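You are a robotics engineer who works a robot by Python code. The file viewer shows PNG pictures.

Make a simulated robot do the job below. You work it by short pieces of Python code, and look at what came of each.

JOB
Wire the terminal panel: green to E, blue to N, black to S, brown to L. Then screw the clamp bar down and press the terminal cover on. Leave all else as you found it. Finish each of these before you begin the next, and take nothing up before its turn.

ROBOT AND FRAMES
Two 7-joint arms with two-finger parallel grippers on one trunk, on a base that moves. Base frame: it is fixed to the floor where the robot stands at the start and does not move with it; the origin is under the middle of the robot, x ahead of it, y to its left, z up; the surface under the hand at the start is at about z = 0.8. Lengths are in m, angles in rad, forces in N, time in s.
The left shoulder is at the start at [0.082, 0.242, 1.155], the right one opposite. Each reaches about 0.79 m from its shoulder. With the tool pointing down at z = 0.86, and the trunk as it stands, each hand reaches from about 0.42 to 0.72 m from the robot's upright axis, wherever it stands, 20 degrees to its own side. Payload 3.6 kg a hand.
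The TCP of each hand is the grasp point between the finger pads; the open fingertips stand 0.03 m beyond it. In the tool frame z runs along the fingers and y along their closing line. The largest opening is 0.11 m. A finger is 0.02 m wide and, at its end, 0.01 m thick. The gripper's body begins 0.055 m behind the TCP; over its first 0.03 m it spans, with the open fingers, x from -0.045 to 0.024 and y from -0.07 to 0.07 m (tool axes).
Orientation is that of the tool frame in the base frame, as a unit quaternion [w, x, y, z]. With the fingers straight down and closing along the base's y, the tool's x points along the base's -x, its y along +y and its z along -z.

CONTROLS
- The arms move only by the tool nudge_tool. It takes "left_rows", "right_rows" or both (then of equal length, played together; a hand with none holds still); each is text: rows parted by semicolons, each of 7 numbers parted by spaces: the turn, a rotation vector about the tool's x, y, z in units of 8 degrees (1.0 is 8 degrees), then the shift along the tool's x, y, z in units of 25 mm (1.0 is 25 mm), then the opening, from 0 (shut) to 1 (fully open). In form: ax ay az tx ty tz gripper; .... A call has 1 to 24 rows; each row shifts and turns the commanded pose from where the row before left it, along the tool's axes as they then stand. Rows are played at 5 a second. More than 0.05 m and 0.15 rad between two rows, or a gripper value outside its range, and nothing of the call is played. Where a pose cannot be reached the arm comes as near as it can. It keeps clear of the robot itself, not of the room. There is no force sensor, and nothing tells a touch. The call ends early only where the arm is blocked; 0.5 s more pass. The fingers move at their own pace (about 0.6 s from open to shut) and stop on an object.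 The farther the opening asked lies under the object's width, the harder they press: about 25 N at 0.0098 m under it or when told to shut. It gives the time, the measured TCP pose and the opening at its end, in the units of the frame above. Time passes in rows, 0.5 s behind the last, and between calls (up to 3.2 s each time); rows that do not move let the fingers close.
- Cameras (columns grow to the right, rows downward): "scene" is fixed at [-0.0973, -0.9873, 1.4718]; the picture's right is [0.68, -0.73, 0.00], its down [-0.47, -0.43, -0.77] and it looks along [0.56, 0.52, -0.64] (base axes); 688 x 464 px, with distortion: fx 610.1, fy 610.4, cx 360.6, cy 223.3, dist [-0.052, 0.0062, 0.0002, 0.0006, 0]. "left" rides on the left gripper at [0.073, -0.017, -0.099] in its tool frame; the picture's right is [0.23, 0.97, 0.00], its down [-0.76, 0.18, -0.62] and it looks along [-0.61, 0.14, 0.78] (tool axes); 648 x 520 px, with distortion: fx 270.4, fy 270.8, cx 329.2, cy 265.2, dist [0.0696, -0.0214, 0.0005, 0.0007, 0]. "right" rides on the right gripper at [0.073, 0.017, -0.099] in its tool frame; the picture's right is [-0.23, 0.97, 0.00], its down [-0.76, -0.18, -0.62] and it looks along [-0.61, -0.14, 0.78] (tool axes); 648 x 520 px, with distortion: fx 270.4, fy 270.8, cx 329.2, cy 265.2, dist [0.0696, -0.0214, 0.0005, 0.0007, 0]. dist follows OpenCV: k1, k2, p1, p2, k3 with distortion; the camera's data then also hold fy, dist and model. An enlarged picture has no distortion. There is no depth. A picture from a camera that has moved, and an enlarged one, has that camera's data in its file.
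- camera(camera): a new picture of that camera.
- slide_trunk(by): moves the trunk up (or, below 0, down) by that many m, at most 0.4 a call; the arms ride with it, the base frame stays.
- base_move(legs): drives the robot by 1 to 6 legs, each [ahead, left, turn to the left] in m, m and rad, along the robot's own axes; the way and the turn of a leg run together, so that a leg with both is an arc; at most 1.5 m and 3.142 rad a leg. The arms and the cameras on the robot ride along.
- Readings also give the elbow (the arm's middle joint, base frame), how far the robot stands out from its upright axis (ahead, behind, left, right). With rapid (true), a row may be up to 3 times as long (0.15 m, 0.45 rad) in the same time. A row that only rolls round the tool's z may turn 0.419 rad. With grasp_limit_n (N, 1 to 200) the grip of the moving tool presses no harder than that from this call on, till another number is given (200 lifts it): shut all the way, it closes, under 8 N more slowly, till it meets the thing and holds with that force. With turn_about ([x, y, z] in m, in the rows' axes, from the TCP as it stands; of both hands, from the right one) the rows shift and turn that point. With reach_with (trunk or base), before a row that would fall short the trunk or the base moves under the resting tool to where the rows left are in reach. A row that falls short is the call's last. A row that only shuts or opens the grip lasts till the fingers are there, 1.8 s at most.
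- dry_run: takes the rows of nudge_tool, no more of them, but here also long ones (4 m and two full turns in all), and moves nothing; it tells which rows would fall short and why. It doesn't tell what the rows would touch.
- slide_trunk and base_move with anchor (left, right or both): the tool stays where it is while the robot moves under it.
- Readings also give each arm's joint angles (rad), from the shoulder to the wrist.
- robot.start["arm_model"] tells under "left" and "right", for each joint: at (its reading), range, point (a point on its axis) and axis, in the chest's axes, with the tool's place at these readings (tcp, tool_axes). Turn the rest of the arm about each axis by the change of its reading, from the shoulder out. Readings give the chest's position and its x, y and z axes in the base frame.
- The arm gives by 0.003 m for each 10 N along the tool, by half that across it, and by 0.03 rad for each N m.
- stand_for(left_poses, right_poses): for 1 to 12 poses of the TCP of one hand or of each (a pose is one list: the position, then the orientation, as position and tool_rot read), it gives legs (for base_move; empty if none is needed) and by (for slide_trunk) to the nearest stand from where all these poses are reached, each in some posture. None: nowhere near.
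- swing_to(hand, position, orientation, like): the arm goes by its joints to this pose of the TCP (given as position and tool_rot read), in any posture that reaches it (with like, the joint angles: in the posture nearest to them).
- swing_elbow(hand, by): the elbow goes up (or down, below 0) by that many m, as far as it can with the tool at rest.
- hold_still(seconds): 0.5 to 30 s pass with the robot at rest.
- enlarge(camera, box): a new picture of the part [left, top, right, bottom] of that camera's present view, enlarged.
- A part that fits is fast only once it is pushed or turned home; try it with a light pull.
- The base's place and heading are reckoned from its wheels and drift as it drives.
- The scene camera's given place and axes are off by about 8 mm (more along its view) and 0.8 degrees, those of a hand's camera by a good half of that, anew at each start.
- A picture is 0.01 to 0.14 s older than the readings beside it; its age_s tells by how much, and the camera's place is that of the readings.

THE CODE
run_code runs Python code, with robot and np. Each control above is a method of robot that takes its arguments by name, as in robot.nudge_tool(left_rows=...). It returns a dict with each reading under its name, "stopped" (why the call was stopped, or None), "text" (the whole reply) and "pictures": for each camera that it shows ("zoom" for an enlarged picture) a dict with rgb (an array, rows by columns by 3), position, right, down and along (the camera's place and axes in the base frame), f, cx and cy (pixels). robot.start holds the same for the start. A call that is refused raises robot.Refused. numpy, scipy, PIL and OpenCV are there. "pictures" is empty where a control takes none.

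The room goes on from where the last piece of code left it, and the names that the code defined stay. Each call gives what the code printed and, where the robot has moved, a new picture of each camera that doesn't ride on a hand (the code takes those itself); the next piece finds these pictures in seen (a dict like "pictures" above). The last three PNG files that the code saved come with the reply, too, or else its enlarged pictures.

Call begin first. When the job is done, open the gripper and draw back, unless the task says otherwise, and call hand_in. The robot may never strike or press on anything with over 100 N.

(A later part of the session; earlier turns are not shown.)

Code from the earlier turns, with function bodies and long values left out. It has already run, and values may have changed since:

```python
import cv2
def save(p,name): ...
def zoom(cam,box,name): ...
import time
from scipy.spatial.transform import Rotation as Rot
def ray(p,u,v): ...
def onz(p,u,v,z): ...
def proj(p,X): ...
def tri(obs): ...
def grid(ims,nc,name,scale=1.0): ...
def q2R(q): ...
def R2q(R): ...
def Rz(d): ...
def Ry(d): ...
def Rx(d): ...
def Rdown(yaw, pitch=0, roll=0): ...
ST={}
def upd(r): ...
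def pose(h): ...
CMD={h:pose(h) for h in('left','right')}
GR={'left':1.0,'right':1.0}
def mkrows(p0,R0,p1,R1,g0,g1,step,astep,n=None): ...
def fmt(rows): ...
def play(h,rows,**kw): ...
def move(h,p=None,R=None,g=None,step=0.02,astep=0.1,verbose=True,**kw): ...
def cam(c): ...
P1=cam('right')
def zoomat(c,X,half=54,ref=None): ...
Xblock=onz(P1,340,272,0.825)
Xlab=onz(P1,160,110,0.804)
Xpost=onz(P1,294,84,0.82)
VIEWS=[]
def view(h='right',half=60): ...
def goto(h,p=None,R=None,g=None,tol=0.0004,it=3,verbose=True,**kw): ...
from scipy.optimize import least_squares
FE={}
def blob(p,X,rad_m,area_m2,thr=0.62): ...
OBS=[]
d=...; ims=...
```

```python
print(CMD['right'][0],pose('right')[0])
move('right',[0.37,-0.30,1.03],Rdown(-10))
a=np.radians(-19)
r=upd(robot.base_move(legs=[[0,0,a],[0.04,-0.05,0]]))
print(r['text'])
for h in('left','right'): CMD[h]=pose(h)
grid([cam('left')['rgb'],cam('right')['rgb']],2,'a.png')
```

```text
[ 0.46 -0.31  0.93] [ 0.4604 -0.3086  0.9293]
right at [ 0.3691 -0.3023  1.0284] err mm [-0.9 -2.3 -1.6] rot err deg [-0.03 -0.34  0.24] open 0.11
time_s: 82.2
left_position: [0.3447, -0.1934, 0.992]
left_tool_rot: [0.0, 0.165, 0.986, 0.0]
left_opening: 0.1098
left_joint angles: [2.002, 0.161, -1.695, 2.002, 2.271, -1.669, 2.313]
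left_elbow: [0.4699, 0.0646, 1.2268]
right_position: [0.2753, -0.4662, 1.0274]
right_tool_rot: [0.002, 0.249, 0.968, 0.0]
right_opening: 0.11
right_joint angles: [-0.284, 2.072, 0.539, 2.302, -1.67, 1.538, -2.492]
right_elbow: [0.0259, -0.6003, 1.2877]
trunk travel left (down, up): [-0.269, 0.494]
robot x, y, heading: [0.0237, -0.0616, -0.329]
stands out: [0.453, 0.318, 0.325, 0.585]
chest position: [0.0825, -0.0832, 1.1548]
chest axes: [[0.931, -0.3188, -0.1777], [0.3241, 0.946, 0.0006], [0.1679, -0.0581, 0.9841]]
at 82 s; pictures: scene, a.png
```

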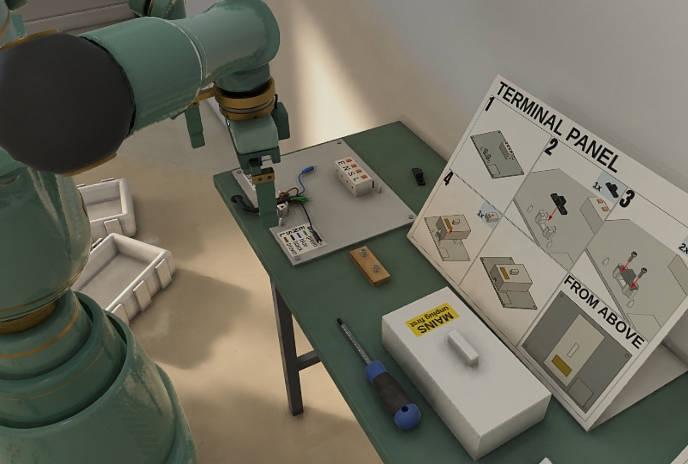

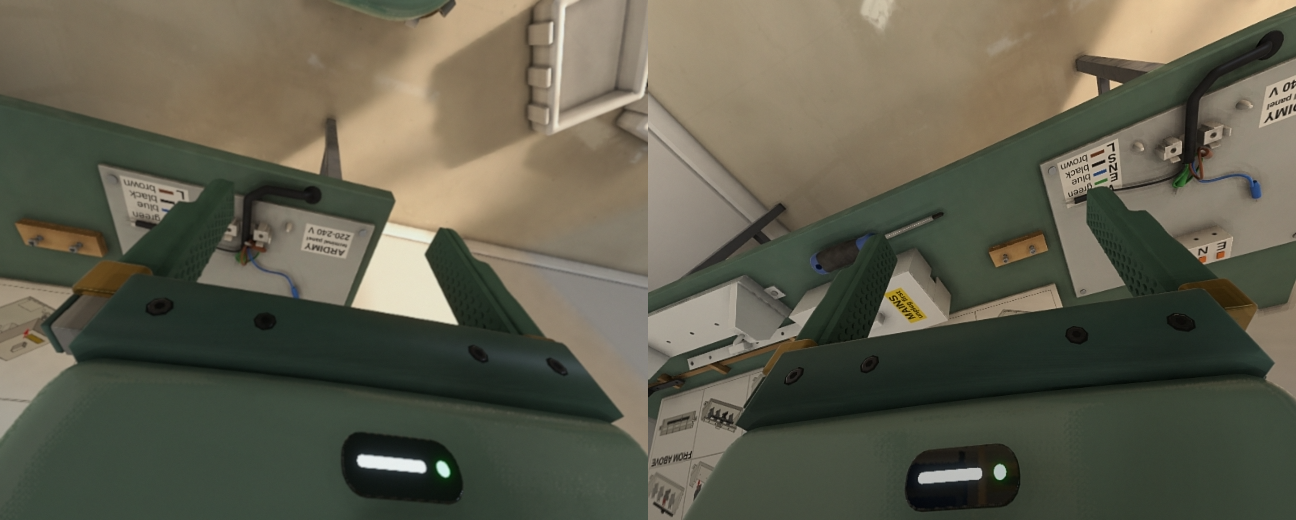

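```python
YAW=-19.0; O=np.array([0.432,-0.304,0.0])
def Wp(u,v,z): return O+Rz(YAW)@np.array([u,v,z])
def toW(X): return (np.array(X)-O)@Rz(YAW)
def Rw(yaw=0,pitch=0,roll=0): return Rdown(YAW+yaw,pitch,roll)
print(toW(CMD['left'][0]),toW(CMD['right'][0]))
move('left',Wp(-0.06,0.30,1.02),Rw(-10))
Xard=onz(P1,453,40,0.804)
GROUPS={'block':(Xblock,0.045),'lab':(Xlab,0.045),'ard':(Xard,0.04),'post':(Xpost,0.04)}
def view(h,groups=None):
    p=cam(h); d={'raw':p,'pose':pose(h),'cmd':CMD[h],'h':h}
    for k,(X,rad) in GROUPS.items():
        if groups is not None and k not in groups: continue
        dep=(X-p['position'])@p['along']
        if dep<0.03: continue
        u,v=proj(p,X)
        c=(X-p['position']);
        if abs(c@p['right'])/dep>1.2 or abs(c@p['down'])/dep>1.0 or v>345 or v<-10: continue
        d[k]=zoomat(h,X,min(200,max(54,rad*270/dep*1.15)),p)
    return d
OLDVIEWS=VIEWS; VIEWS=[]
for p,R in [((0.05,0,0.93),Rw()),((0.05,0,0.88),Rw()),((0.03,0.02,0.94),Rw(25)),((0.05,-0.01,0.94),Rw(-25)),((0.07,-0.03,0.94),Rw(-50)),((0.06,0.02,0.94),Rw(45)),((0.05,0,0.90),Rw(0,25)),((0.07,0,0.93),Rw(0,-12)),((0.04,-0.02,0.93),Rw(0,5,18)),((0.04,0.02,0.93),Rw(0,5,-18)),((0.05,0,1.0),Rw(0,5)),((0.08,0,0.92),Rw(0,10))]:
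    r=move('right',Wp(*p),R); upd(robot.hold_still(seconds=0.5))
    VIEWS.append(view('right'))
grid([v['raw']['rgb'] for v in VIEWS],4,'a.png',0.7)
```

```text
[-0.1186  0.0762  0.992 ] [-0.0954 -0.2044  1.0274]
left at [0.4741 0.0001 1.0191] err mm [ 1.1607  0.9103 -0.9   ] rot err deg [-0.03 -0.11  0.04] open 0.1098
right at [ 0.4375 -0.3502  0.9509] err mm [-41.7759 -29.9216  20.9   ] rot err deg [-0.02 -0.11 -2.09] open 0.11
right at [ 0.4358 -0.3525  0.9421] err mm [-43.4759 -32.2216  62.1   ] rot err deg [-0.02 -0.11 -2.09] open 0.11
right at [ 0.4229 -0.3253  1.003 ] err mm [-43.9769 -30.4433  63.    ] rot err deg [ 0.13 -0.34 -1.99] open 0.11
right at [ 0.431  -0.3615  1.0027] err mm [-45.0202 -31.7664  62.7   ] rot err deg [ 0.47 -0.07 -2.05] open 0.11
right at [ 0.4422 -0.3871  1.0029] err mm [-46.2193 -31.9447  62.9   ] rot err deg [ 0.28 -0.19 -2.2 ] open 0.11
right at [ 0.4475 -0.3487  1.0024] err mm [-47.7425 -44.0763  62.4   ] rot err deg [  0.39  -0.15 -21.64] open 0.11
right at [ 0.4264 -0.3563  0.9621] err mm [-52.8759 -36.0216  62.1   ] rot err deg [  0.81  -0.29 -22.17] open 0.11
right at [ 0.4426 -0.3691  0.9918] err mm [-55.5863 -42.3102  61.8   ] rot err deg [  0.36  -0.4  -21.79] open 0.11
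right at [ 0.4064 -0.364   0.9933] err mm [-56.9094 -28.0669  63.3   ] rot err deg [  0.43  -0.06 -21.96] open 0.11
right at [ 0.4209 -0.3482  0.9945] err mm [-55.4321 -50.0876  64.5   ] rot err deg [ 11.83  -6.76 -20.68] open 0.11
right at [ 0.4071 -0.3837  1.055 ] err mm [-72.1759 -63.4216  55.    ] rot err deg [ 11.75  -6.69 -20.87] open 0.11
right at [ 0.4411 -0.3851  0.9786] err mm [-66.5415 -55.0545  58.6   ] rot err deg [ 11.82  -6.41 -21.03] open 0.11
at 120 s; pictures: scene, a.png
```

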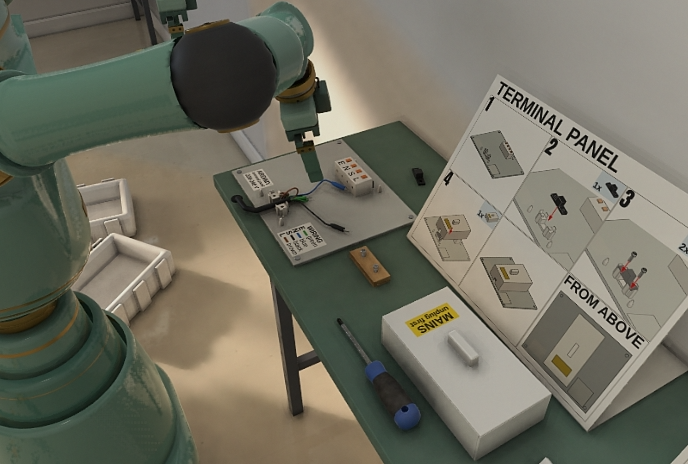

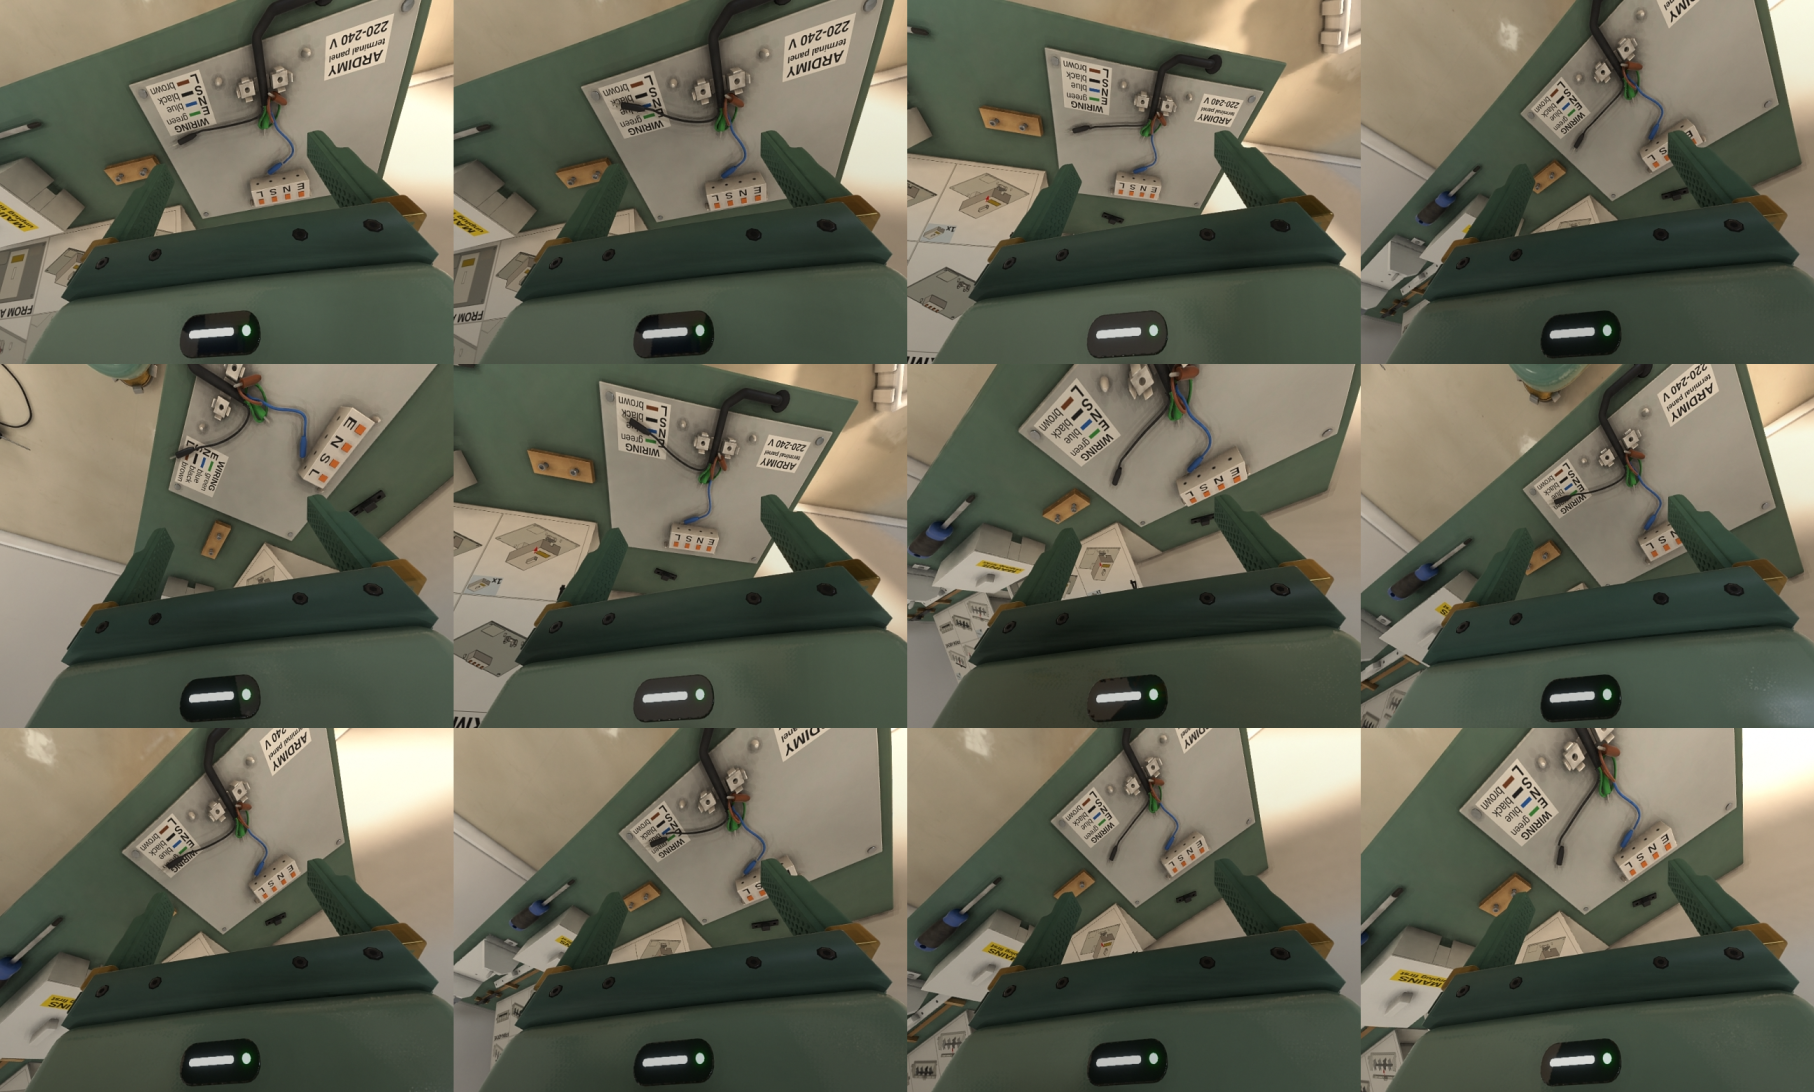

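```python
print(r['text'])
CMD['right']=pose('right')
rows=mkrows(*CMD['right'],Wp(0.05,0,0.95),Rw(),1,1,0.02,0.1)
print(robot.dry_run(right_rows=fmt(rows))['text'])
rows=mkrows(*CMD['right'],Wp(0.05,0,0.95),Rw(),1,1,0.02,0.1)+mkrows(Wp(0.05,0,0.95),Rw(),Wp(0.1,0,0.84),Rw(),1,1,0.02,0.1)
print(robot.dry_run(right_rows=fmt(rows))['text'])
```

```text
time_s: 119.1
left_position: [0.4732, 0.001, 1.0174]
left_tool_rot: [0.001, 0.249, 0.968, 0.001]
left_opening: 0.1098
left_joint angles: [1.988, 0.908, -1.646, 2.18, 2.379, -1.929, 1.719]
left_elbow: [0.4502, 0.2862, 1.2024]
right_position: [0.4411, -0.3851, 0.9786]
right_tool_rot: [0.119, 0.349, 0.926, 0.08]
right_opening: 0.11
right_joint angles: [-0.953, 2.388, 1.052, 1.998, -1.868, 1.197, -1.876]
right_elbow: [0.1755, -0.5747, 1.2422]
right joints allow a turn about the tool's z of: [4.887, -1.047]
trunk travel left (down, up): [-0.27, 0.493]
robot x, y, heading: [0.0236, -0.0613, -0.329]
stands out: [0.54, 0.318, 0.534, 0.51]
chest position: [0.0833, -0.0815, 1.155]
chest axes: [[0.931, -0.3188, -0.1779], [0.324, 0.9461, -0.0001], [0.1683, -0.0576, 0.9841]]
right hand would fall short: row 4, 5 (row 4: joint 1, 2 at its end (1 is at the shoulder); short by 0.017 m and 0.105 rad; another posture of the arm reaches the last pose; with reach_with the robot looks for a place from which the rows are in reach)
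right hand would fall short: row 4, 5, 6, 7, 8, 9, 10, 11, 12 (row 4: joint 1, 2 at its end (1 is at the shoulder); short by 0.017 m and 0.105 rad; another posture of the arm reaches the last pose; with reach_with the robot looks for a place from which the rows are in reach)
at 123 s; pictures: scene
```

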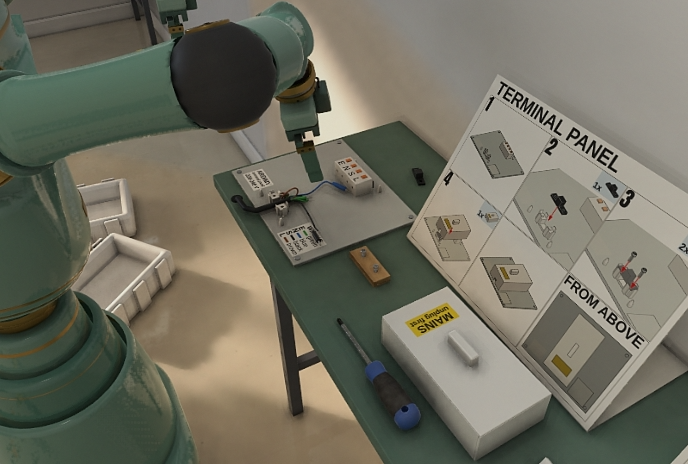

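```python
AM=robot.start['arm_model']
def fk_chest(h,q,pts=False):
    m=AM[h];R=np.eye(3);t=np.zeros(3);P=[]
    for i in range(7):
        a=np.array(m['axis'][i]);a=a/np.linalg.norm(a);p=np.array(m['point'][i])
        P.append(R@p+t)
        Ri=Rot.from_rotvec(a*(q[i]-m['at'][i])).as_matrix()
        t=t+R@(p-Ri@p);R=R@Ri
    T=np.array(m['tool_axes']).T
    U,_,Vt=np.linalg.svd(T);T=U@Vt
    return (R@np.array(m['tcp'])+t,R@T,np.array(P))
def chest():
    C=np.array(ST['chest axes']).T;U,_,Vt=np.linalg.svd(C);return np.array(ST['chest position']),U@Vt
def fk(h,q):
    c,C=chest();p,R,P=fk_chest(h,q);return c+C@p,C@R,P@C.T+c
for h in('left','right'):
    p,R,P=fk(h,ST[h+'_joint angles']);print(p-pose(h)[0],np.degrees(Rot.from_matrix(R@pose(h)[1].T).as_rotvec()),P[3],ST[h+'_elbow'])
def ik(h,p,R,q0,w=0.01):
    rg=np.array(AM[h]['range']);q0=np.clip(np.array(q0,float),rg[:,0]+1e-3,rg[:,1]-1e-3)
    def f(q,w):
        a,B,_=fk(h,q);return np.r_[(a-p)*5,Rot.from_matrix(B@R.T).as_rotvec(),w*(q-q0)]
    s=least_squares(f,q0,bounds=(rg[:,0],rg[:,1]),args=(w,))
    return s.x,np.linalg.norm(s.fun[:6])
for q0 in([1.9,0.5,1.6,1.9,-2.2,-1.5,-2.3],[1.9,0.5,1.6,1.9,0.9,1.5,0.8],[1.9,0.5,-1.6,1.9,0.9,1.5,0.8]):
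  for p,R in [((0.05,0,0.95),Rw()),((0.1,0,0.835),Rw()),((0.1,0,0.835),Rw(0,20)),((0.0,-0.45,0.9),Rw(-90))]:
    q,e=ik('right',Wp(*p),R,q0);print(q,round(e,4),toW(fk('right',q)[2][3]))
```

```text
[-0.0001  0.0002  0.001 ] [0.0973 0.0364 0.0205] [0.4516 0.289  1.2003] [0.4502, 0.2862, 1.2024]
[-0.0001  0.0004 -0.0007] [-0.129  -0.0826  0.1563] [ 0.1749 -0.5749  1.2427] [0.1748, -0.5763, 1.2408]
[ 2.0206 -0.4014  2.5656  0.7819 -1.7574 -1.877   0.5054] 0.5131 [-0.0936 -0.037   1.2069]
[ 1.7555 -0.4014  2.5656  0.6124 -2.0034 -1.4982  0.4603] 0.2755 [-0.0893 -0.037   1.1292]
[ 1.8293 -0.4014  2.5656  0.8509 -1.8954 -1.1282  0.037 ] 0.5079 [-0.0884 -0.037   1.1509]
[ 2.0234  0.1156  2.1251  1.4204 -1.6311 -1.2495  0.5676] 0.0006 [-0.0828 -0.2049  1.2202]
[ 2.0202 -0.4014  2.5656  0.7811  0.1854  1.8775  2.4496] 0.5128 [-0.0936 -0.037   1.2068]
[ 1.7554 -0.4014  2.5656  0.6125  0.2672  1.4982  2.7314] 0.2752 [-0.0893 -0.037   1.1292]
[ 1.8289 -0.4014  2.5656  0.85    0.6316  1.1287  2.5672] 0.5077 [-0.0884 -0.037   1.1508]
[ 1.5794 -0.0095  1.5591  1.4204  1.1353  1.8895  2.6978] 0.0003 [-0.0748 -0.1705  1.0994]
[ 2.3024  0.1968 -2.4121  1.6206  2.5149 -1.0982  1.2621] 0.0006 [-0.1076 -0.1863  1.296 ]
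[ 1.9177  0.1506 -2.3447  1.2603  2.3343 -1.1019  1.188 ] 0.0007 [-0.072  -0.1705  1.1839]
[ 2.0799  0.0838 -2.5656  1.5854  1.6865 -0.6674  1.7152] 0.0004 [-0.0794 -0.1546  1.23  ]
[ 2.3232  1.2295 -2.5656  1.4188 -1.693   1.3789 -1.919 ] 0.0004 [-0.2687 -0.4332  1.1961]
at 123 s; pictures: none, as the robot has not moved
```

```python
for q0 in([1.9,0.4,-1.7,1.7,2.0,-1.5,2.3],[1.9,0.4,-1.7,1.7,-1.1,1.5,-0.8]):
  for p,R in [((0.05,0,0.95),Rw()),((0.1,0,0.835),Rw()),((0.1,0,0.835),Rw(0,20)),((0.05,0,0.835),Rw(90)),((0.05,0,0.835),Rw(-90)),((0.0,0,1.03),Rw()),((0.0,-0.45,0.9),Rw(-90))]:
    q,e=ik('right',Wp(*p),R,q0);print(q,round(e,4),toW(fk('right',q)[2][3]))
  print()
```

```text
[ 1.8199  0.4447 -1.7036  1.62    2.1763 -1.7651  1.7161] 0.0001 [-0.0889 -0.2524  1.1687]
[ 1.5876  0.3142 -1.732   1.2595  1.9527 -1.578   1.4368] 0.0002 [-0.0817 -0.2133  1.098 ]
[ 1.6575  0.4056 -1.8886  1.5853  1.482  -1.3196  1.7258] 0.0001 [-0.087  -0.242   1.1154]
[ 1.5144  0.4196 -1.6419  1.5313  1.867  -1.6749  0.0756] 0.0004 [-0.0944 -0.2449  1.0807]
[ 1.9258  0.2616 -2.2597  1.5297  2.113  -1.11    3.002 ] 0.0004 [-0.0769 -0.2032  1.1875]
[ 2.0176  0.5048 -1.6838  1.8201  2.3912 -1.8555  1.8878] 0.0001 [-0.1048 -0.2698  1.2247]
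[ 1.7953  1.3405 -1.8297  1.4197  2.1007 -1.6263  2.1321] 0.0001 [-0.2833 -0.4419  1.1489]

[ 2.1071  0.3517 -2.107   1.6195 -1.6196  1.3824 -2.4263] 0.0003 [-0.0949 -0.2282  1.2434]
[ 1.8337  0.2179 -2.1741  1.259  -1.6222  1.2328 -2.5424] 0.0004 [-0.0725 -0.1883  1.1614]
[ 1.967   0.2217 -2.3591  1.5847 -2.0057  0.8915 -1.8721] 0.0001 [-0.0766 -0.1928  1.1983]
[ 1.5599  0.4148 -1.7072  1.5298 -2.221   1.6168  2.235 ] 0.0006 [-0.0914 -0.2436  1.092 ]
[ 1.8597  0.3081 -2.1533  1.5292 -1.7558  1.211  -0.7538] 0.0001 [-0.078  -0.2157  1.1694]
[ 2.2765  0.439  -2.0083  1.8198 -1.5906  1.5316 -2.375 ] 0.0002 [-0.1225 -0.253   1.2888]
[ 2.0357  1.3145 -2.142   1.419  -1.9022  1.5383 -1.9527] 0.0002 [-0.2791 -0.4402  1.1657]
at 123 s; pictures: none, as the robot has not moved
```

```python
class Miss(Exception): pass
def play(h,rows,**kw):
    for i in range(0,len(rows),24):
        r=upd(robot.nudge_tool(**{h+'_rows':fmt(rows[i:i+24])},**kw))
        if r['stopped'] or 'short' in r['text']:
            print('STOPPED',r['stopped'],r['text']); CMD[h]=pose(h); raise Miss()
    return r
def move(h,p=None,R=None,g=None,step=0.02,astep=0.1,verbose=True,tol=0.008,**kw):
    p0,R0=CMD[h]
    p1=p0 if p is None else np.array(p,float); R1=R0 if R is None else R
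    g1=GR[h] if g is None else g
    rows=mkrows(p0,R0,p1,R1,g1,g1,step,astep)
    CMD[h]=(p1,R1);GR[h]=g1
    r=play(h,rows,**kw)
    pm,Rm=pose(h); ea=np.degrees(Rot.from_matrix(Rm@R1.T).as_rotvec())
    bad=np.linalg.norm(pm-p1)>tol or np.linalg.norm(ea)>3
    if verbose or bad: print(h,'W',toW(pm),'err mm',((pm-p1)@Rz(YAW)*1000).round(1),'rot',(ea@Rz(YAW)).round(2),'open',ST[h+'_opening'],'t',ST['time_s'])
    if bad: print(r['text']); raise Miss()
    return r
move('right',Wp(-0.09,-0.2,1.08),Rw(-20))
q,e=ik('right',Wp(-0.09,-0.2,1.08),Rw(),[1.9,0.8,-1.7,1.9,2.2,-1.7,1.7]);print(q,e)
r=upd(robot.swing_to(hand='right',position=list(Wp(-0.09,-0.2,1.08)),orientation=R2q(Rw()),like=list(q)))
print(r['text'])
CMD['right']=(Wp(-0.09,-0.2,1.08),Rw())
```

```text
right W [-0.0894 -0.2016  1.0805] err mm [ 0.6 -1.6  0.5] rot [ 0.23 -0.35  0.36] open 0.11 t 128.9
[ 2.2695  1.2096 -1.7215  2.2126  2.6641 -2.1468  1.7633] 0.00011797839559308288
time_s: 134.0
left_position: [0.4729, 0.001, 1.0176]
left_tool_rot: [0.001, 0.249, 0.968, 0.001]
left_opening: 0.1098
left_joint angles: [1.925, 0.904, -1.639, 2.171, 2.328, -1.916, 1.707]
left_elbow: [0.4504, 0.2923, 1.2054]
right_position: [0.2812, -0.4639, 1.0789]
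right_tool_rot: [0.0, 0.164, 0.986, 0.001]
right_opening: 0.11
right_joint angles: [2.114, 1.22, -1.616, 2.22, 2.615, -2.154, 1.772]
right_elbow: [0.0426, -0.6225, 1.2149]
trunk travel left (down, up): [-0.27, 0.493]
robot x, y, heading: [0.0236, -0.0613, -0.329]
stands out: [0.461, 0.318, 0.533, 0.59]
chest position: [0.0786, -0.0809, 1.1694]
chest axes: [[0.9332, -0.3196, -0.1642], [0.324, 0.9461, 0.0], [0.1553, -0.0532, 0.9864]]
at 134 s; pictures: scene
```

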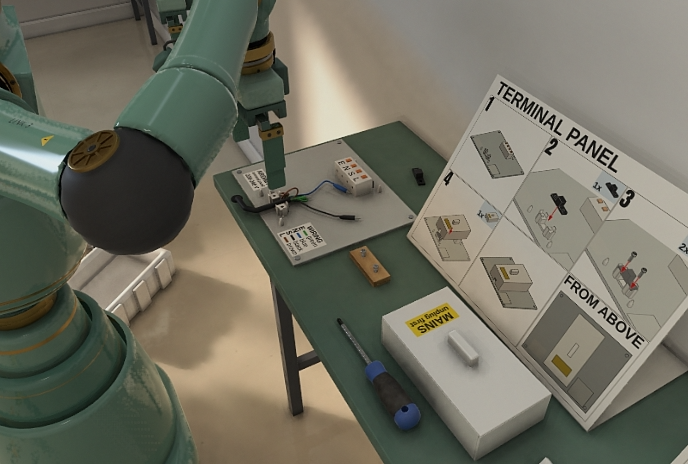

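```python
VIEWS=[]
for p,R in [((0.05,0,0.93),Rw()),((0.05,0,0.885),Rw()),((0.03,0.02,0.94),Rw(25)),((0.05,-0.01,0.94),Rw(-25)),((0.07,-0.03,0.94),Rw(-50)),((0.06,0.02,0.94),Rw(45)),((0.05,0,0.90),Rw(0,25)),((0.07,0,0.93),Rw(0,-12)),((0.04,-0.02,0.93),Rw(0,5,18)),((0.04,0.02,0.93),Rw(0,5,-18)),((0.05,0,1.0),Rw(0,5)),((0.08,0,0.92),Rw(0,10))]:
    r=move('right',Wp(*p),R); upd(robot.hold_still(seconds=0.5))
    VIEWS.append(view('right'))
grid([v['raw']['rgb'] for v in VIEWS],4,'a.png',0.7)
d=VIEWS[0];grid([d[k]['rgb'] for k in GROUPS],2,'b.png')
```

```text
right W [ 0.0485 -0.0022  0.9296] err mm [-1.5 -2.2 -0.4] rot [0.21 0.15 0.11] open 0.11 t 140.7
right W [ 0.0506 -0.0004  0.8859] err mm [ 0.6 -0.4  0.9] rot [0.32 0.17 0.13] open 0.11 t 142.4
right W [0.0311 0.0191 0.9398] err mm [ 1.1 -0.9 -0.2] rot [-0.11 -0.04 -0.04] open 0.11 t 144.6
right W [ 0.0502 -0.0115  0.9391] err mm [ 0.2 -1.5 -0.9] rot [-0.22  0.13 -0.31] open 0.11 t 147.6
right W [ 0.0681 -0.0302  0.9404] err mm [-1.9 -0.2  0.4] rot [ 0.2   0.3  -0.38] open 0.11 t 149.6
right W [0.0607 0.0199 0.9403] err mm [ 0.7 -0.1  0.3] rot [-0.16  0.04  0.02] open 0.11 t 154.1
right W [ 0.0493 -0.0014  0.8998] err mm [-0.7 -1.4 -0.2] rot [0.15 0.08 0.17] open 0.11 t 156.9
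right W [ 0.0701 -0.0022  0.929 ] err mm [ 0.1 -2.2 -1. ] rot [ 0.13 -0.11  0.23] open 0.11 t 159.9
right W [ 0.0391 -0.0215  0.9302] err mm [-0.9 -1.5  0.2] rot [ 0.02 -0.03 -0.34] open 0.11 t 162.0
right W [0.0407 0.0187 0.9296] err mm [ 0.7 -1.3 -0.4] rot [ 0.11  0.2  -0.08] open 0.11 t 164.6
right W [ 0.0483 -0.0007  1.0011] err mm [-1.7 -0.7  1.1] rot [0.11 0.14 0.12] open 0.11 t 166.5
right W [ 0.0796 -0.0022  0.9212] err mm [-0.4 -2.2  1.2] rot [0.1  0.25 0.18] open 0.11 t 168.7
at 169 s; pictures: scene, a.png, b.png
```

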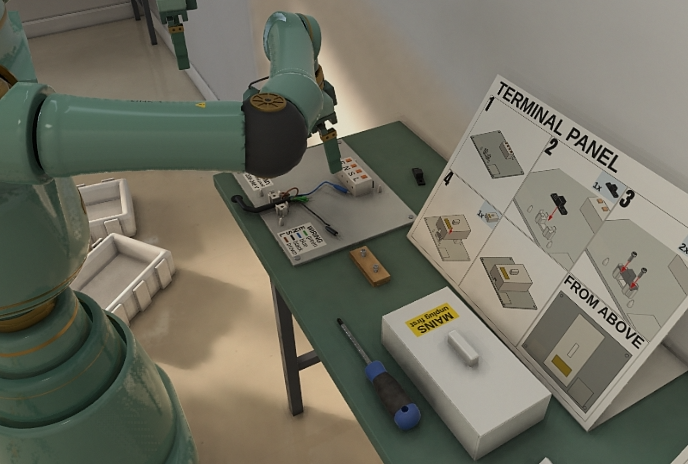

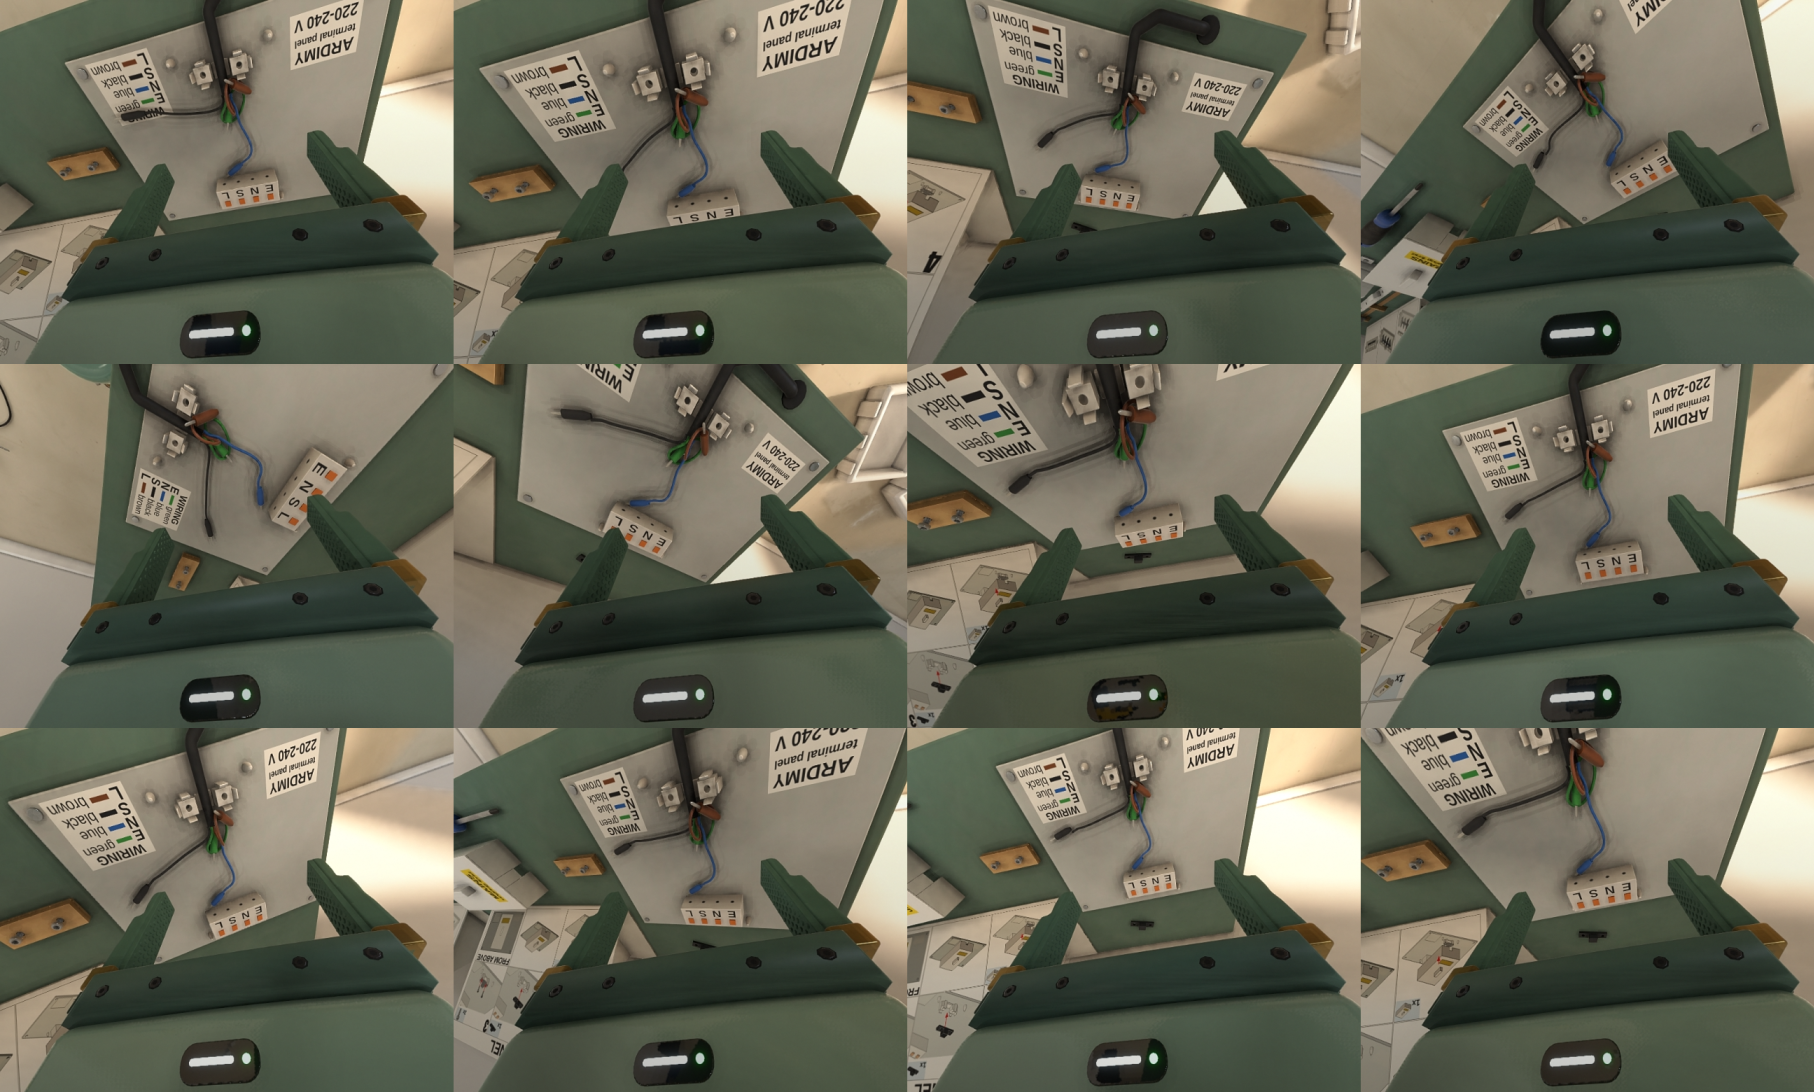

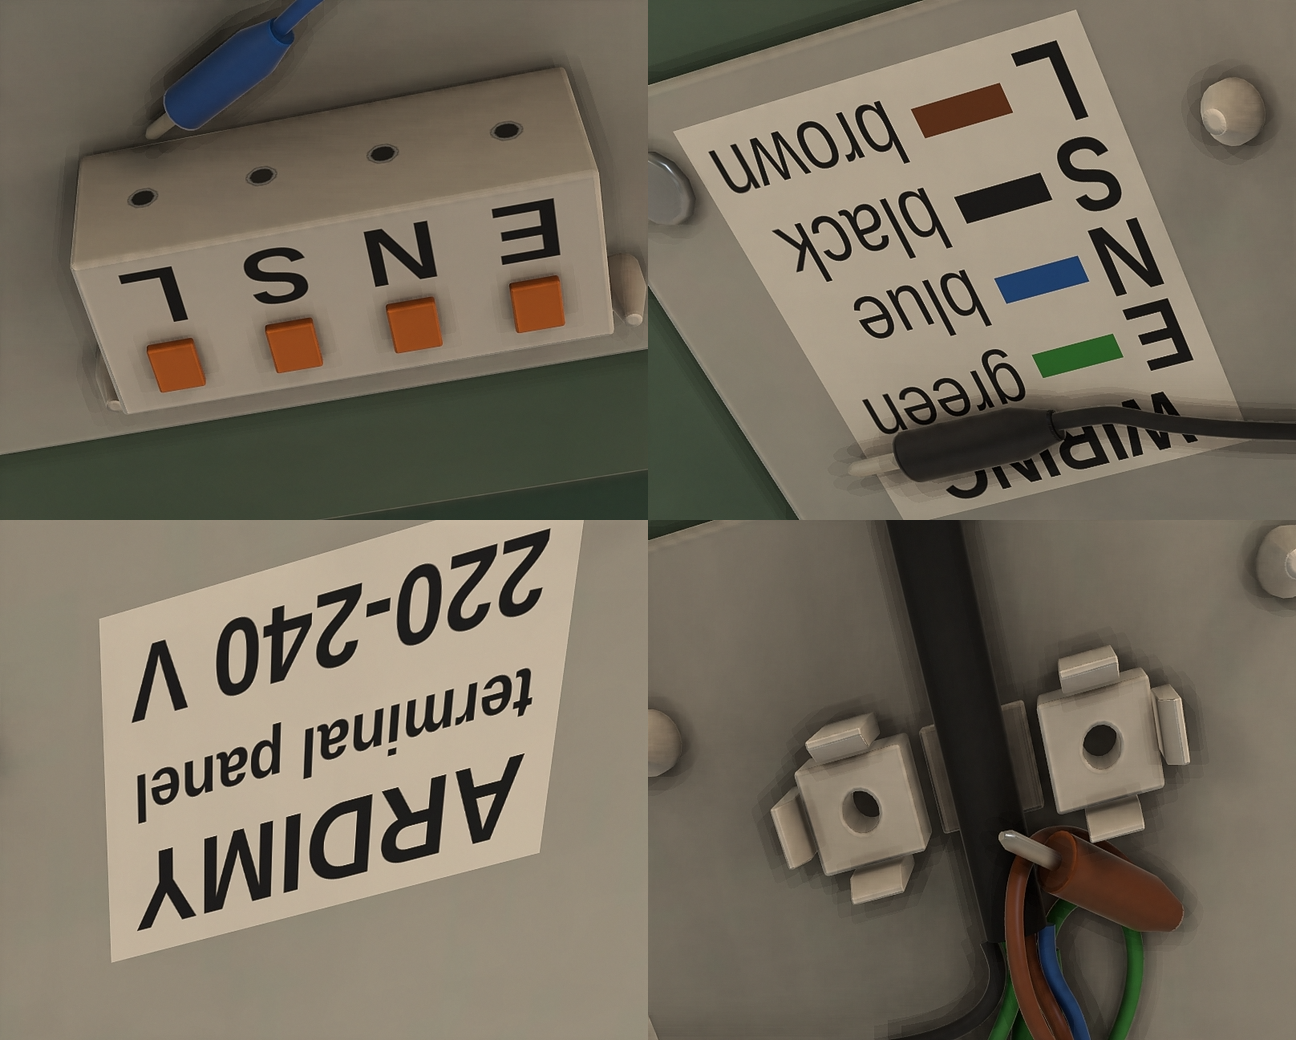

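```python
def Cm(p): 
    M=np.stack([p['right'],p['down'],p['along']],1);U,_,Vt=np.linalg.svd(M);return U@Vt
def blobs(p,thr=0.55,amin=12):
    g=p['rgb'].astype(np.float32); g=np.minimum(g.min(2),0.8*g.mean(2))
    bg=cv2.GaussianBlur(cv2.dilate(cv2.GaussianBlur(g,(0,0),1.5),np.ones((61,61),np.uint8)),(0,0),8)
    m=(g<thr*bg).astype(np.uint8)
    n,lab,st,ce=cv2.connectedComponentsWithStats(m);H,W=g.shape;out=[]
    for i in range(1,n):
        x,y,w,h,a=st[i]
        if a<amin or a>15000 or x==0 or y==0 or x+w==W or y+h==H: continue
        yy,xx=np.nonzero(lab[y:y+h,x:x+w]==i);out.append(np.stack([(xx+x-p['cx'])/p['f'],(yy+y-p['cy'])/p['f'],np.ones(len(xx))],1))
    return out
def bstat(D,C,o,X,nrm,f):
    # centroid direction (normalised image coords) and true area on the plane through X
    nd=D@(C.T@nrm);w=np.abs(nd)**-3;c=((w/nd)[:,None]*D).sum(0);hgt=abs((X-o)@nrm)
    return c[:2]/c[2],w.sum()*hgt**2/f**2
NZ=np.array([0,0,1.]);NU=Rz(YAW)@np.array([1.,0,0])
MAP={}
def addmap(p,grp,z,cond,nrm=NZ):
    C=Cm(p);o=p['position']
    for D in blobs(p):
        c,a=bstat(D,C,o,np.array([0,0,z]),NZ,p['f']);dd=C@np.r_[c,1];X=o+dd*(z-o[2])/dd[2]
        if cond(toW(X),a):
            c,a=bstat(D,C,o,X,nrm,p['f']); MAP[len(MAP)]={'X':X,'a':a,'g':grp,'n':nrm}
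addmap(VIEWS[7]['lab'],'lab',0.804,lambda w,a:8e-6<a<150e-6 and w[0]>-0.028 and -0.128<w[1]<-0.06 and w[0]<0.035)
addmap(VIEWS[7]['ard'],'ard',0.804,lambda w,a:10e-6<a<150e-6)
addmap(VIEWS[0]['block'],'block',0.828,lambda w,a:20e-6<a<80e-6)
addmap(VIEWS[0]['block'],'block',0.816,lambda w,a:3e-6<a<12e-6 and w[0]>0.12,NU)
ims=[]
for v,k in((7,'lab'),(7,'ard'),(0,'block')):
    p=VIEWS[v][k];im=p['rgb'].copy()
    for i,m in MAP.items():
        if m['g']==k:
            uv=tuple(int(x) for x in proj(p,m['X']));cv2.circle(im,uv,3,(255,0,0),-1);cv2.putText(im,str(i),uv,0,0.6,(0,255,255),2)
    ims.append(im)
grid(ims,3,'a.png')
for i,m in MAP.items():
    if m['g']=='block':print(i,toW(m['X']),m['a']*1e6)
```

```text
46 [ 0.1151 -0.0061  0.828 ] 74.09326125018413
47 [ 0.1326 -0.0405  0.828 ] 34.43684967663676
48 [0.1462 0.0319 0.828 ] 66.41179390399941
49 [0.1463 0.0108 0.828 ] 72.57731135674494
50 [0.1589 0.0447 0.828 ] 43.45869451506601
51 [ 0.1462 -0.0095  0.828 ] 58.24528232249191
52 [ 0.1449 -0.0281  0.828 ] 40.54852250103563
53 [0.1347 0.0309 0.816 ] 11.700340905986602
54 [0.1459 0.0449 0.816 ] 13.375018377219405
55 [0.1348 0.0108 0.816 ] 11.473856489670878
56 [ 0.1348 -0.0092  0.816 ] 11.305732879104967
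57 [ 0.1349 -0.0293  0.816 ] 11.480688919115202
58 [ 0.1674 -0.0465  0.816 ] 12.629541765946893
59 [ 0.1759 -0.0455  0.816 ] 7.29932911369403
at 169 s; pictures: a.png
```

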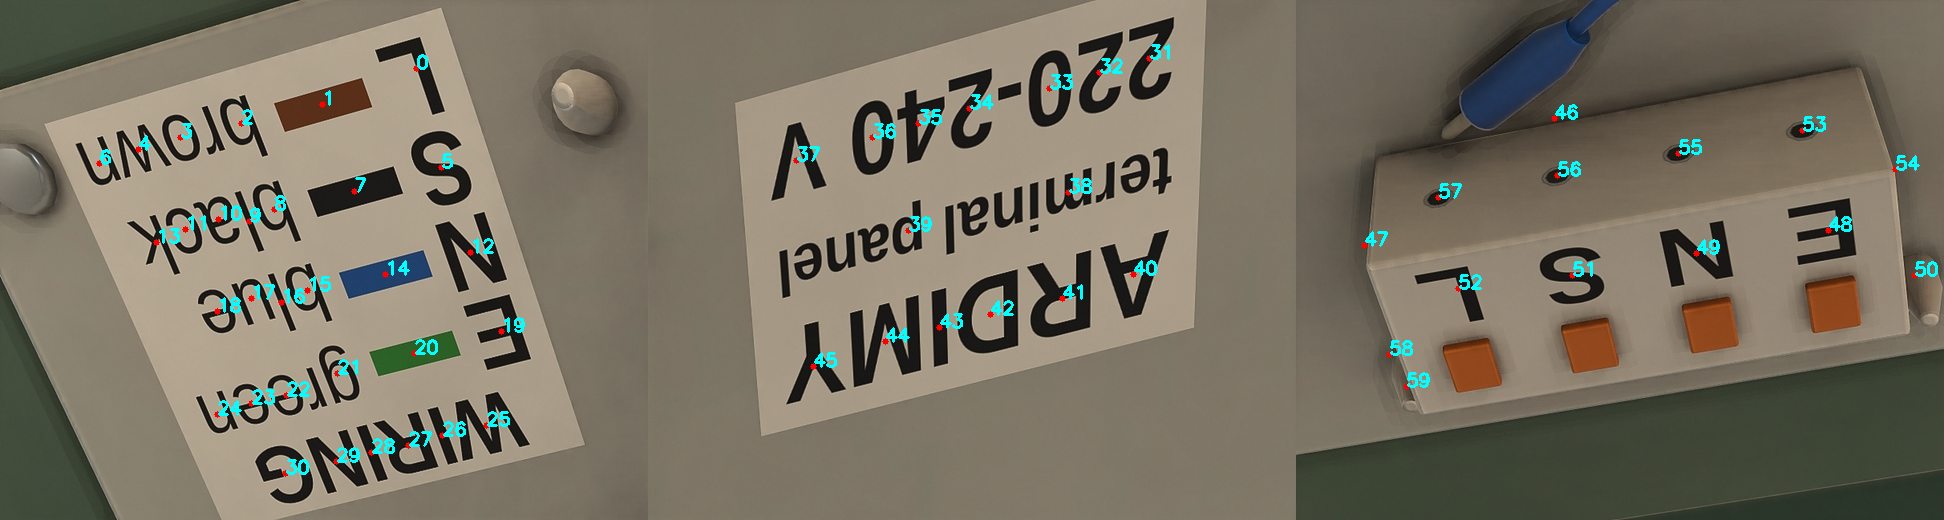

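```python
for i in [46,47,50,54,58,59,9,16,38,39,22,23,24,10,11,17,18,3,6,28]: MAP.pop(i,None)
HOLE={'E':53,'N':55,'S':56,'L':57}
def match(p,grp,C=None,o=None,maxshift=0.009,tol=0.0016):
    if C is None: C=Cm(p);o=np.array(p['position'])
    if '_b' not in p: p['_b']=blobs(p)
    cand=[]
    for i,m in MAP.items():
        if m['g']!=grp: continue
        x=C.T@(m['X']-o)
        if x[2]<0.02: continue
        for j,D in enumerate(p['_b']):
            dv=(D[:,:2].mean(0)-x[:2]/x[2])*x[2]
            if np.linalg.norm(dv)>maxshift*1.2: continue
            c,a=bstat(D,C,o,m['X'],m['n'],p['f'])
            if not(0.72<a/m['a']<1.35): continue
            cand.append((i,j,c,(c-x[:2]/x[2])*x[2]))
    best=[]
    for s in cand:
        inl={}
        for t in cand:
            e=np.linalg.norm(t[3]-s[3])
            if e<tol and(t[0] not in inl or e<inl[t[0]][0]): inl[t[0]]=(e,t)
        if len(inl)>len(best): best=[t for e,t in inl.values()]
    return [(t[0],t[2]) for t in best] if len(best)>=2 else []
NOM={}
for h,s in(('left',-1),('right',1)):
    p=cam(h);pm,Rm=pose(h)
    print(Rm.T@(p['position']-pm),Rm.T@Cm(p))
ts=[];Rs=[]
for d in VIEWS:
    pm,Rm=d['pose'];ts.append(Rm.T@(d['raw']['position']-pm));Rs.append(Rm.T@Cm(d['raw']))
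NOM['right']=(np.mean(ts,0),Rot.from_matrix(Rs).mean().as_matrix());print(NOM['right'],np.std(ts,0))
for d in VIEWS:
    d['obs']=[]
    for k in('lab','ard','block'):
        if k in d: d['obs']+=match(d[k],k)
    print(len(d['obs']),[i for i,c in d['obs'] if i>45])
```

```text
[ 0.0727 -0.0177 -0.0996] [[ 0.2287 -0.762  -0.6059]
 [ 0.9735  0.1785  0.1429]
 [-0.0008 -0.6225  0.7826]]
[ 0.0734  0.0182 -0.0967] [[-0.2299 -0.7624 -0.6049]
 [ 0.9732 -0.1791 -0.1441]
 [ 0.0015 -0.6218  0.7831]]
(array([ 0.073 ,  0.0175, -0.0975]), array([[-0.2273, -0.762 , -0.6063],
       [ 0.9738, -0.1778, -0.1417],
       [ 0.0002, -0.6227,  0.7825]])) [0.0007 0.0009 0.0006]
35 [48, 49, 51, 52, 53, 55, 56, 57]
38 [48, 49, 51, 52, 53, 55, 56, 57]
40 [48, 49, 51, 52, 53, 55, 56, 57]
27 [48, 49, 51, 52, 53, 55, 56, 57]
27 [48, 49, 51, 52, 53, 55, 56, 57]
21 [48, 49, 51, 52, 53, 55, 56, 57]
25 [48, 49, 51, 52, 53, 55, 56, 57]
40 [48, 49, 51, 52, 53, 55, 56, 57]
40 [48, 49, 51, 52, 53, 55, 56, 57]
36 [48, 49, 51, 52, 53, 55, 56, 57]
33 [48, 49, 51, 52, 53, 55, 56, 57]
22 [48, 49, 51, 52, 53, 55, 56, 57]
at 173 s; pictures: none, as the robot has not moved
```

```python
from scipy.sparse import lil_matrix
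Rn=np.array([[-0.2275,-0.762,-0.6063],[0.9738,-0.178,-0.1417],[0,-0.6227,0.7825]]);U,_,Vt=np.linalg.svd(Rn);Rn=U@Vt
Mi=np.diag([1,-1,1.]);
NOM={'right':(np.array([0.073,0.017,-0.099]),Rn),'left':(np.array([0.073,-0.017,-0.099]),Mi@Rn@np.diag([-1,1,1.]))}
HE=dict(NOM)
def rv(v): return Rot.from_rotvec(v).as_matrix()
def lg(R): return Rot.from_matrix(R).as_rotvec()
def BA(views,sc=0.0006,sa=0.002):
    ids=sorted(MAP);ix={i:k for k,i in enumerate(ids)};nv=len(views);H=['right','left']
    X0=np.array([MAP[i]['X'] for i in ids])
    def un(x): return x[:12].reshape(2,6),x[12:12+6*nv].reshape(nv,6),X0+x[12+6*nv:].reshape(-1,3)
    def f(x):
        he,dv,X=un(x);out=[he[:,:3].ravel()/0.005,he[:,3:].ravel()/0.01]
        for k,d in enumerate(views):
            j=H.index(d['h']);t=NOM[d['h']][0]+he[j,:3];Rc=rv(he[j,3:])@NOM[d['h']][1]
            p=d['cmd'][0]+dv[k,:3];R=rv(dv[k,3:])@d['cmd'][1]
            o=p+R@t;C=R@Rc
            c=(X[[ix[i] for i,_ in d['obs']]]-o)@C
            e=(c[:,:2]/c[:,2:]-np.array([u for _,u in d['obs']])).ravel()/0.0004
            out+=[np.sign(e)*np.sqrt(2*np.log1p(e*e/2))*1.0,dv[k,:3]/sc,dv[k,3:]/sa,(p-d['pose'][0])/0.001,lg(R@d['pose'][1].T)/0.003]
        out.append((X-X0).ravel()/0.02)
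        return np.concatenate(out)
    x=np.zeros(12+6*nv+X0.size)
    return f,un,x,ids
def solveBA(views,**kw):
    f,un,x,ids=BA(views,**kw)
    def fl(x):
        r=f(x);return np.sign(r)*np.abs(r)
    s=least_squares(f,x,x_scale=0.001,max_nfev=200)
    he,dv,X=un(s.x);cov=np.linalg.inv(s.jac.T@s.jac)
    print('cost',s.cost,len(s.fun),'he',he*1000,'sd',np.sqrt(np.diag(cov))[:12]*1000)
    return he,dv,X,ids
t=time.time();he,dv,X,ids=solveBA(VIEWS);print(time.time()-t)
print(dv*1000)
for i,x in zip(ids,X):
    if i>45 or i%5==0: print(i,toW(x))
```

```text
cost 58.73479304973406 1044 he [[ 4.2556 -1.938  -2.7541  2.2706  2.5     2.4468]
 [ 0.      0.      0.      0.      0.      0.    ]] sd [ 0.538   0.5428  1.0432  1.6967  1.5251  2.6047  5.      5.      5.
 10.     10.     10.    ]
5.315298318862915
[[-1.4325 -0.2075  0.0113  2.4617 -1.0152  1.7334]
 [-0.3018 -0.1181  0.0427  2.2291 -1.2251  1.7017]
 [ 0.3198 -0.2069 -0.8288 -1.4266 -0.134  -0.9792]
 [ 0.4099 -0.5885  0.1371 -3.1228  1.5358 -0.0228]
 [-0.3481  0.8844  0.6336  2.3421  1.2659 -2.1995]
 [-0.2056  0.1068 -0.3775 -0.8487  1.1007 -2.2308]
 [-0.0045 -0.4747  0.1532 -0.7752  0.866   2.8452]
 [ 0.2814 -0.9252 -0.7839  0.6716 -3.2178  3.8177]
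 [-0.4255 -0.7755 -0.3098 -0.6178  2.8483 -4.8849]
 [ 0.2652 -0.6478  0.1     2.9191  0.2286 -2.674 ]
 [-0.3645 -0.0412  0.7287  0.7086  0.3467  2.4899]
 [-0.7795 -0.441   0.7048  1.0838  2.8567  1.7766]]
0 [-0.0278 -0.0729  0.806 ]
5 [-0.015  -0.0743  0.8061]
15 [-0.0038 -0.1021  0.8061]
20 [ 0.0085 -0.0887  0.8061]
25 [ 0.0213 -0.0814  0.8061]
30 [ 0.021  -0.1177  0.8061]
35 [-0.0171  0.0896  0.8061]
40 [0.0067 0.1174 0.8061]
45 [0.0078 0.074  0.806 ]
48 [0.1382 0.0288 0.836 ]
49 [0.1382 0.0081 0.836 ]
51 [ 0.1381 -0.0118  0.8361]
52 [ 0.1367 -0.0301  0.8361]
53 [0.1288 0.028  0.8217]
55 [0.1288 0.008  0.8217]
56 [ 0.1288 -0.0119  0.8218]
57 [ 0.1287 -0.0318  0.8218]
at 173 s; pictures: none, as the robot has not moved
```

```python
def applyBA(views,he,dv,X,ids):
    for j,h in enumerate(['right','left']): HE[h]=(NOM[h][0]+he[j,:3],rv(he[j,3:])@NOM[h][1])
    for i,x in zip(ids,X): MAP[i]['X']=x
    for k,d in enumerate(views):
        d['tool']=(d['cmd'][0]+dv[k,:3],rv(dv[k,3:])@d['cmd'][1]);setcam(d)
def setp(p,o,C): p['position']=o;p['right']=C[:,0];p['down']=C[:,1];p['along']=C[:,2];return p
def setcam(d):
    p,R=d['tool'];t,Rc=HE[d['h']];d['cam']=(p+R@t,R@Rc)
    for k,v in d.items():
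        if isinstance(v,dict) and 'rgb' in v: setp(v,*d['cam'])
applyBA(VIEWS,he,dv,X,ids)
for d in VIEWS:
    d['obs']=sum([match(d[k],k) for k in('lab','ard','block') if k in d],[])
GROUPS['block']=(Wp(0.135,-0.002,0.828),0.045)
move('right',Wp(-0.02,-0.22,1.02),Rw(0))
pl=Wp(-0.06,0.30,1.02)
r=upd(robot.swing_to(hand='left',position=list(Wp(-0.02,0.2,1.0)),orientation=R2q(Rw()),like=list(ST['left_joint angles'])));CMD['left']=(Wp(-0.02,0.2,1.0),Rw())
LV=[]
for p,R in [((0.05,0.02,0.93),Rw()),((0.03,0.03,0.93),Rw(25)),((0.05,0.02,0.90),Rw(0,22)),((0.05,0.02,0.93),Rw(-30)),((0.07,0.02,0.93),Rw(-60)),((0.07,0.02,0.93),Rw(-90)),((0.07,0.08,0.90),Rw(-90,25)),((0.04,0.04,0.93),Rw(0,5,-18))]:
    r=move('left',Wp(*p),R); upd(robot.hold_still(seconds=0.5))
    d=view('left');LV.append(d)
    d['obs']=sum([match(d[k],k,maxshift=0.012) for k in('lab','ard','block') if k in d],[]);print(len(d['obs']),ST['left_joint angles'])
grid([v['raw']['rgb'] for v in LV],4,'a.png',0.7)
```

```text
right W [-0.0218 -0.2207  1.0195] err mm [-1.8 -0.7 -0.5] rot [ 0.26 -0.19 -0.  ] open 0.11 t 179.2
left W [0.0505 0.0205 0.9283] err mm [ 0.5  0.5 -1.7] rot [-0.04  0.23  0.24] open 0.1098 t 183.2
34 [1.658, -0.096, -1.576, 1.115, 2.084, -1.857, 1.799]
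left W [0.0308 0.0294 0.9297] err mm [ 0.8 -0.6 -0.3] rot [-0.02 -0.26  0.19] open 0.1098 t 185.3
17 [1.716, -0.037, -1.66, 1.264, 2.121, -1.78, 2.29]
left W [0.0512 0.0196 0.8995] err mm [ 1.2 -0.4 -0.5] rot [0.03 0.16 0.02] open 0.1098 t 187.8
19 [1.656, -0.037, -1.737, 1.426, 1.614, -1.646, 2.044]
left W [0.0512 0.0199 0.9301] err mm [ 1.2 -0.1  0.1] rot [-0.32  0.26 -0.29] open 0.1098 t 190.4
38 [1.649, -0.098, -1.562, 1.107, 2.079, -1.871, 1.272]
left W [0.0697 0.0205 0.9286] err mm [-0.3  0.5 -1.4] rot [0.   0.   0.03] open 0.1098 t 193.3
16 [1.604, -0.14, -1.471, 0.984, 2.023, -1.941, 0.696]
left W [0.0696 0.021  0.9301] err mm [-0.4  1.   0.1] rot [-0.09  0.07  0.04] open 0.1098 t 195.7
31 [1.567, -0.145, -1.4, 0.984, 1.979, -2.0, 0.195]
left W [0.0705 0.0798 0.9004] err mm [ 0.5 -0.2  0.4] rot [-0.04 -0.29  0.06] open 0.1098 t 197.9
32 [1.306, 0.253, -1.185, 1.401, 1.815, -1.634, -0.063]
left W [0.0401 0.0401 0.9312] err mm [0.1 0.1 1.2] rot [0.12 0.15 0.3 ] open 0.1098 t 202.4
35 [1.504, 0.182, -1.405, 1.51, 1.812, -1.613, 1.763]
at 203 s; pictures: scene, a.png
```

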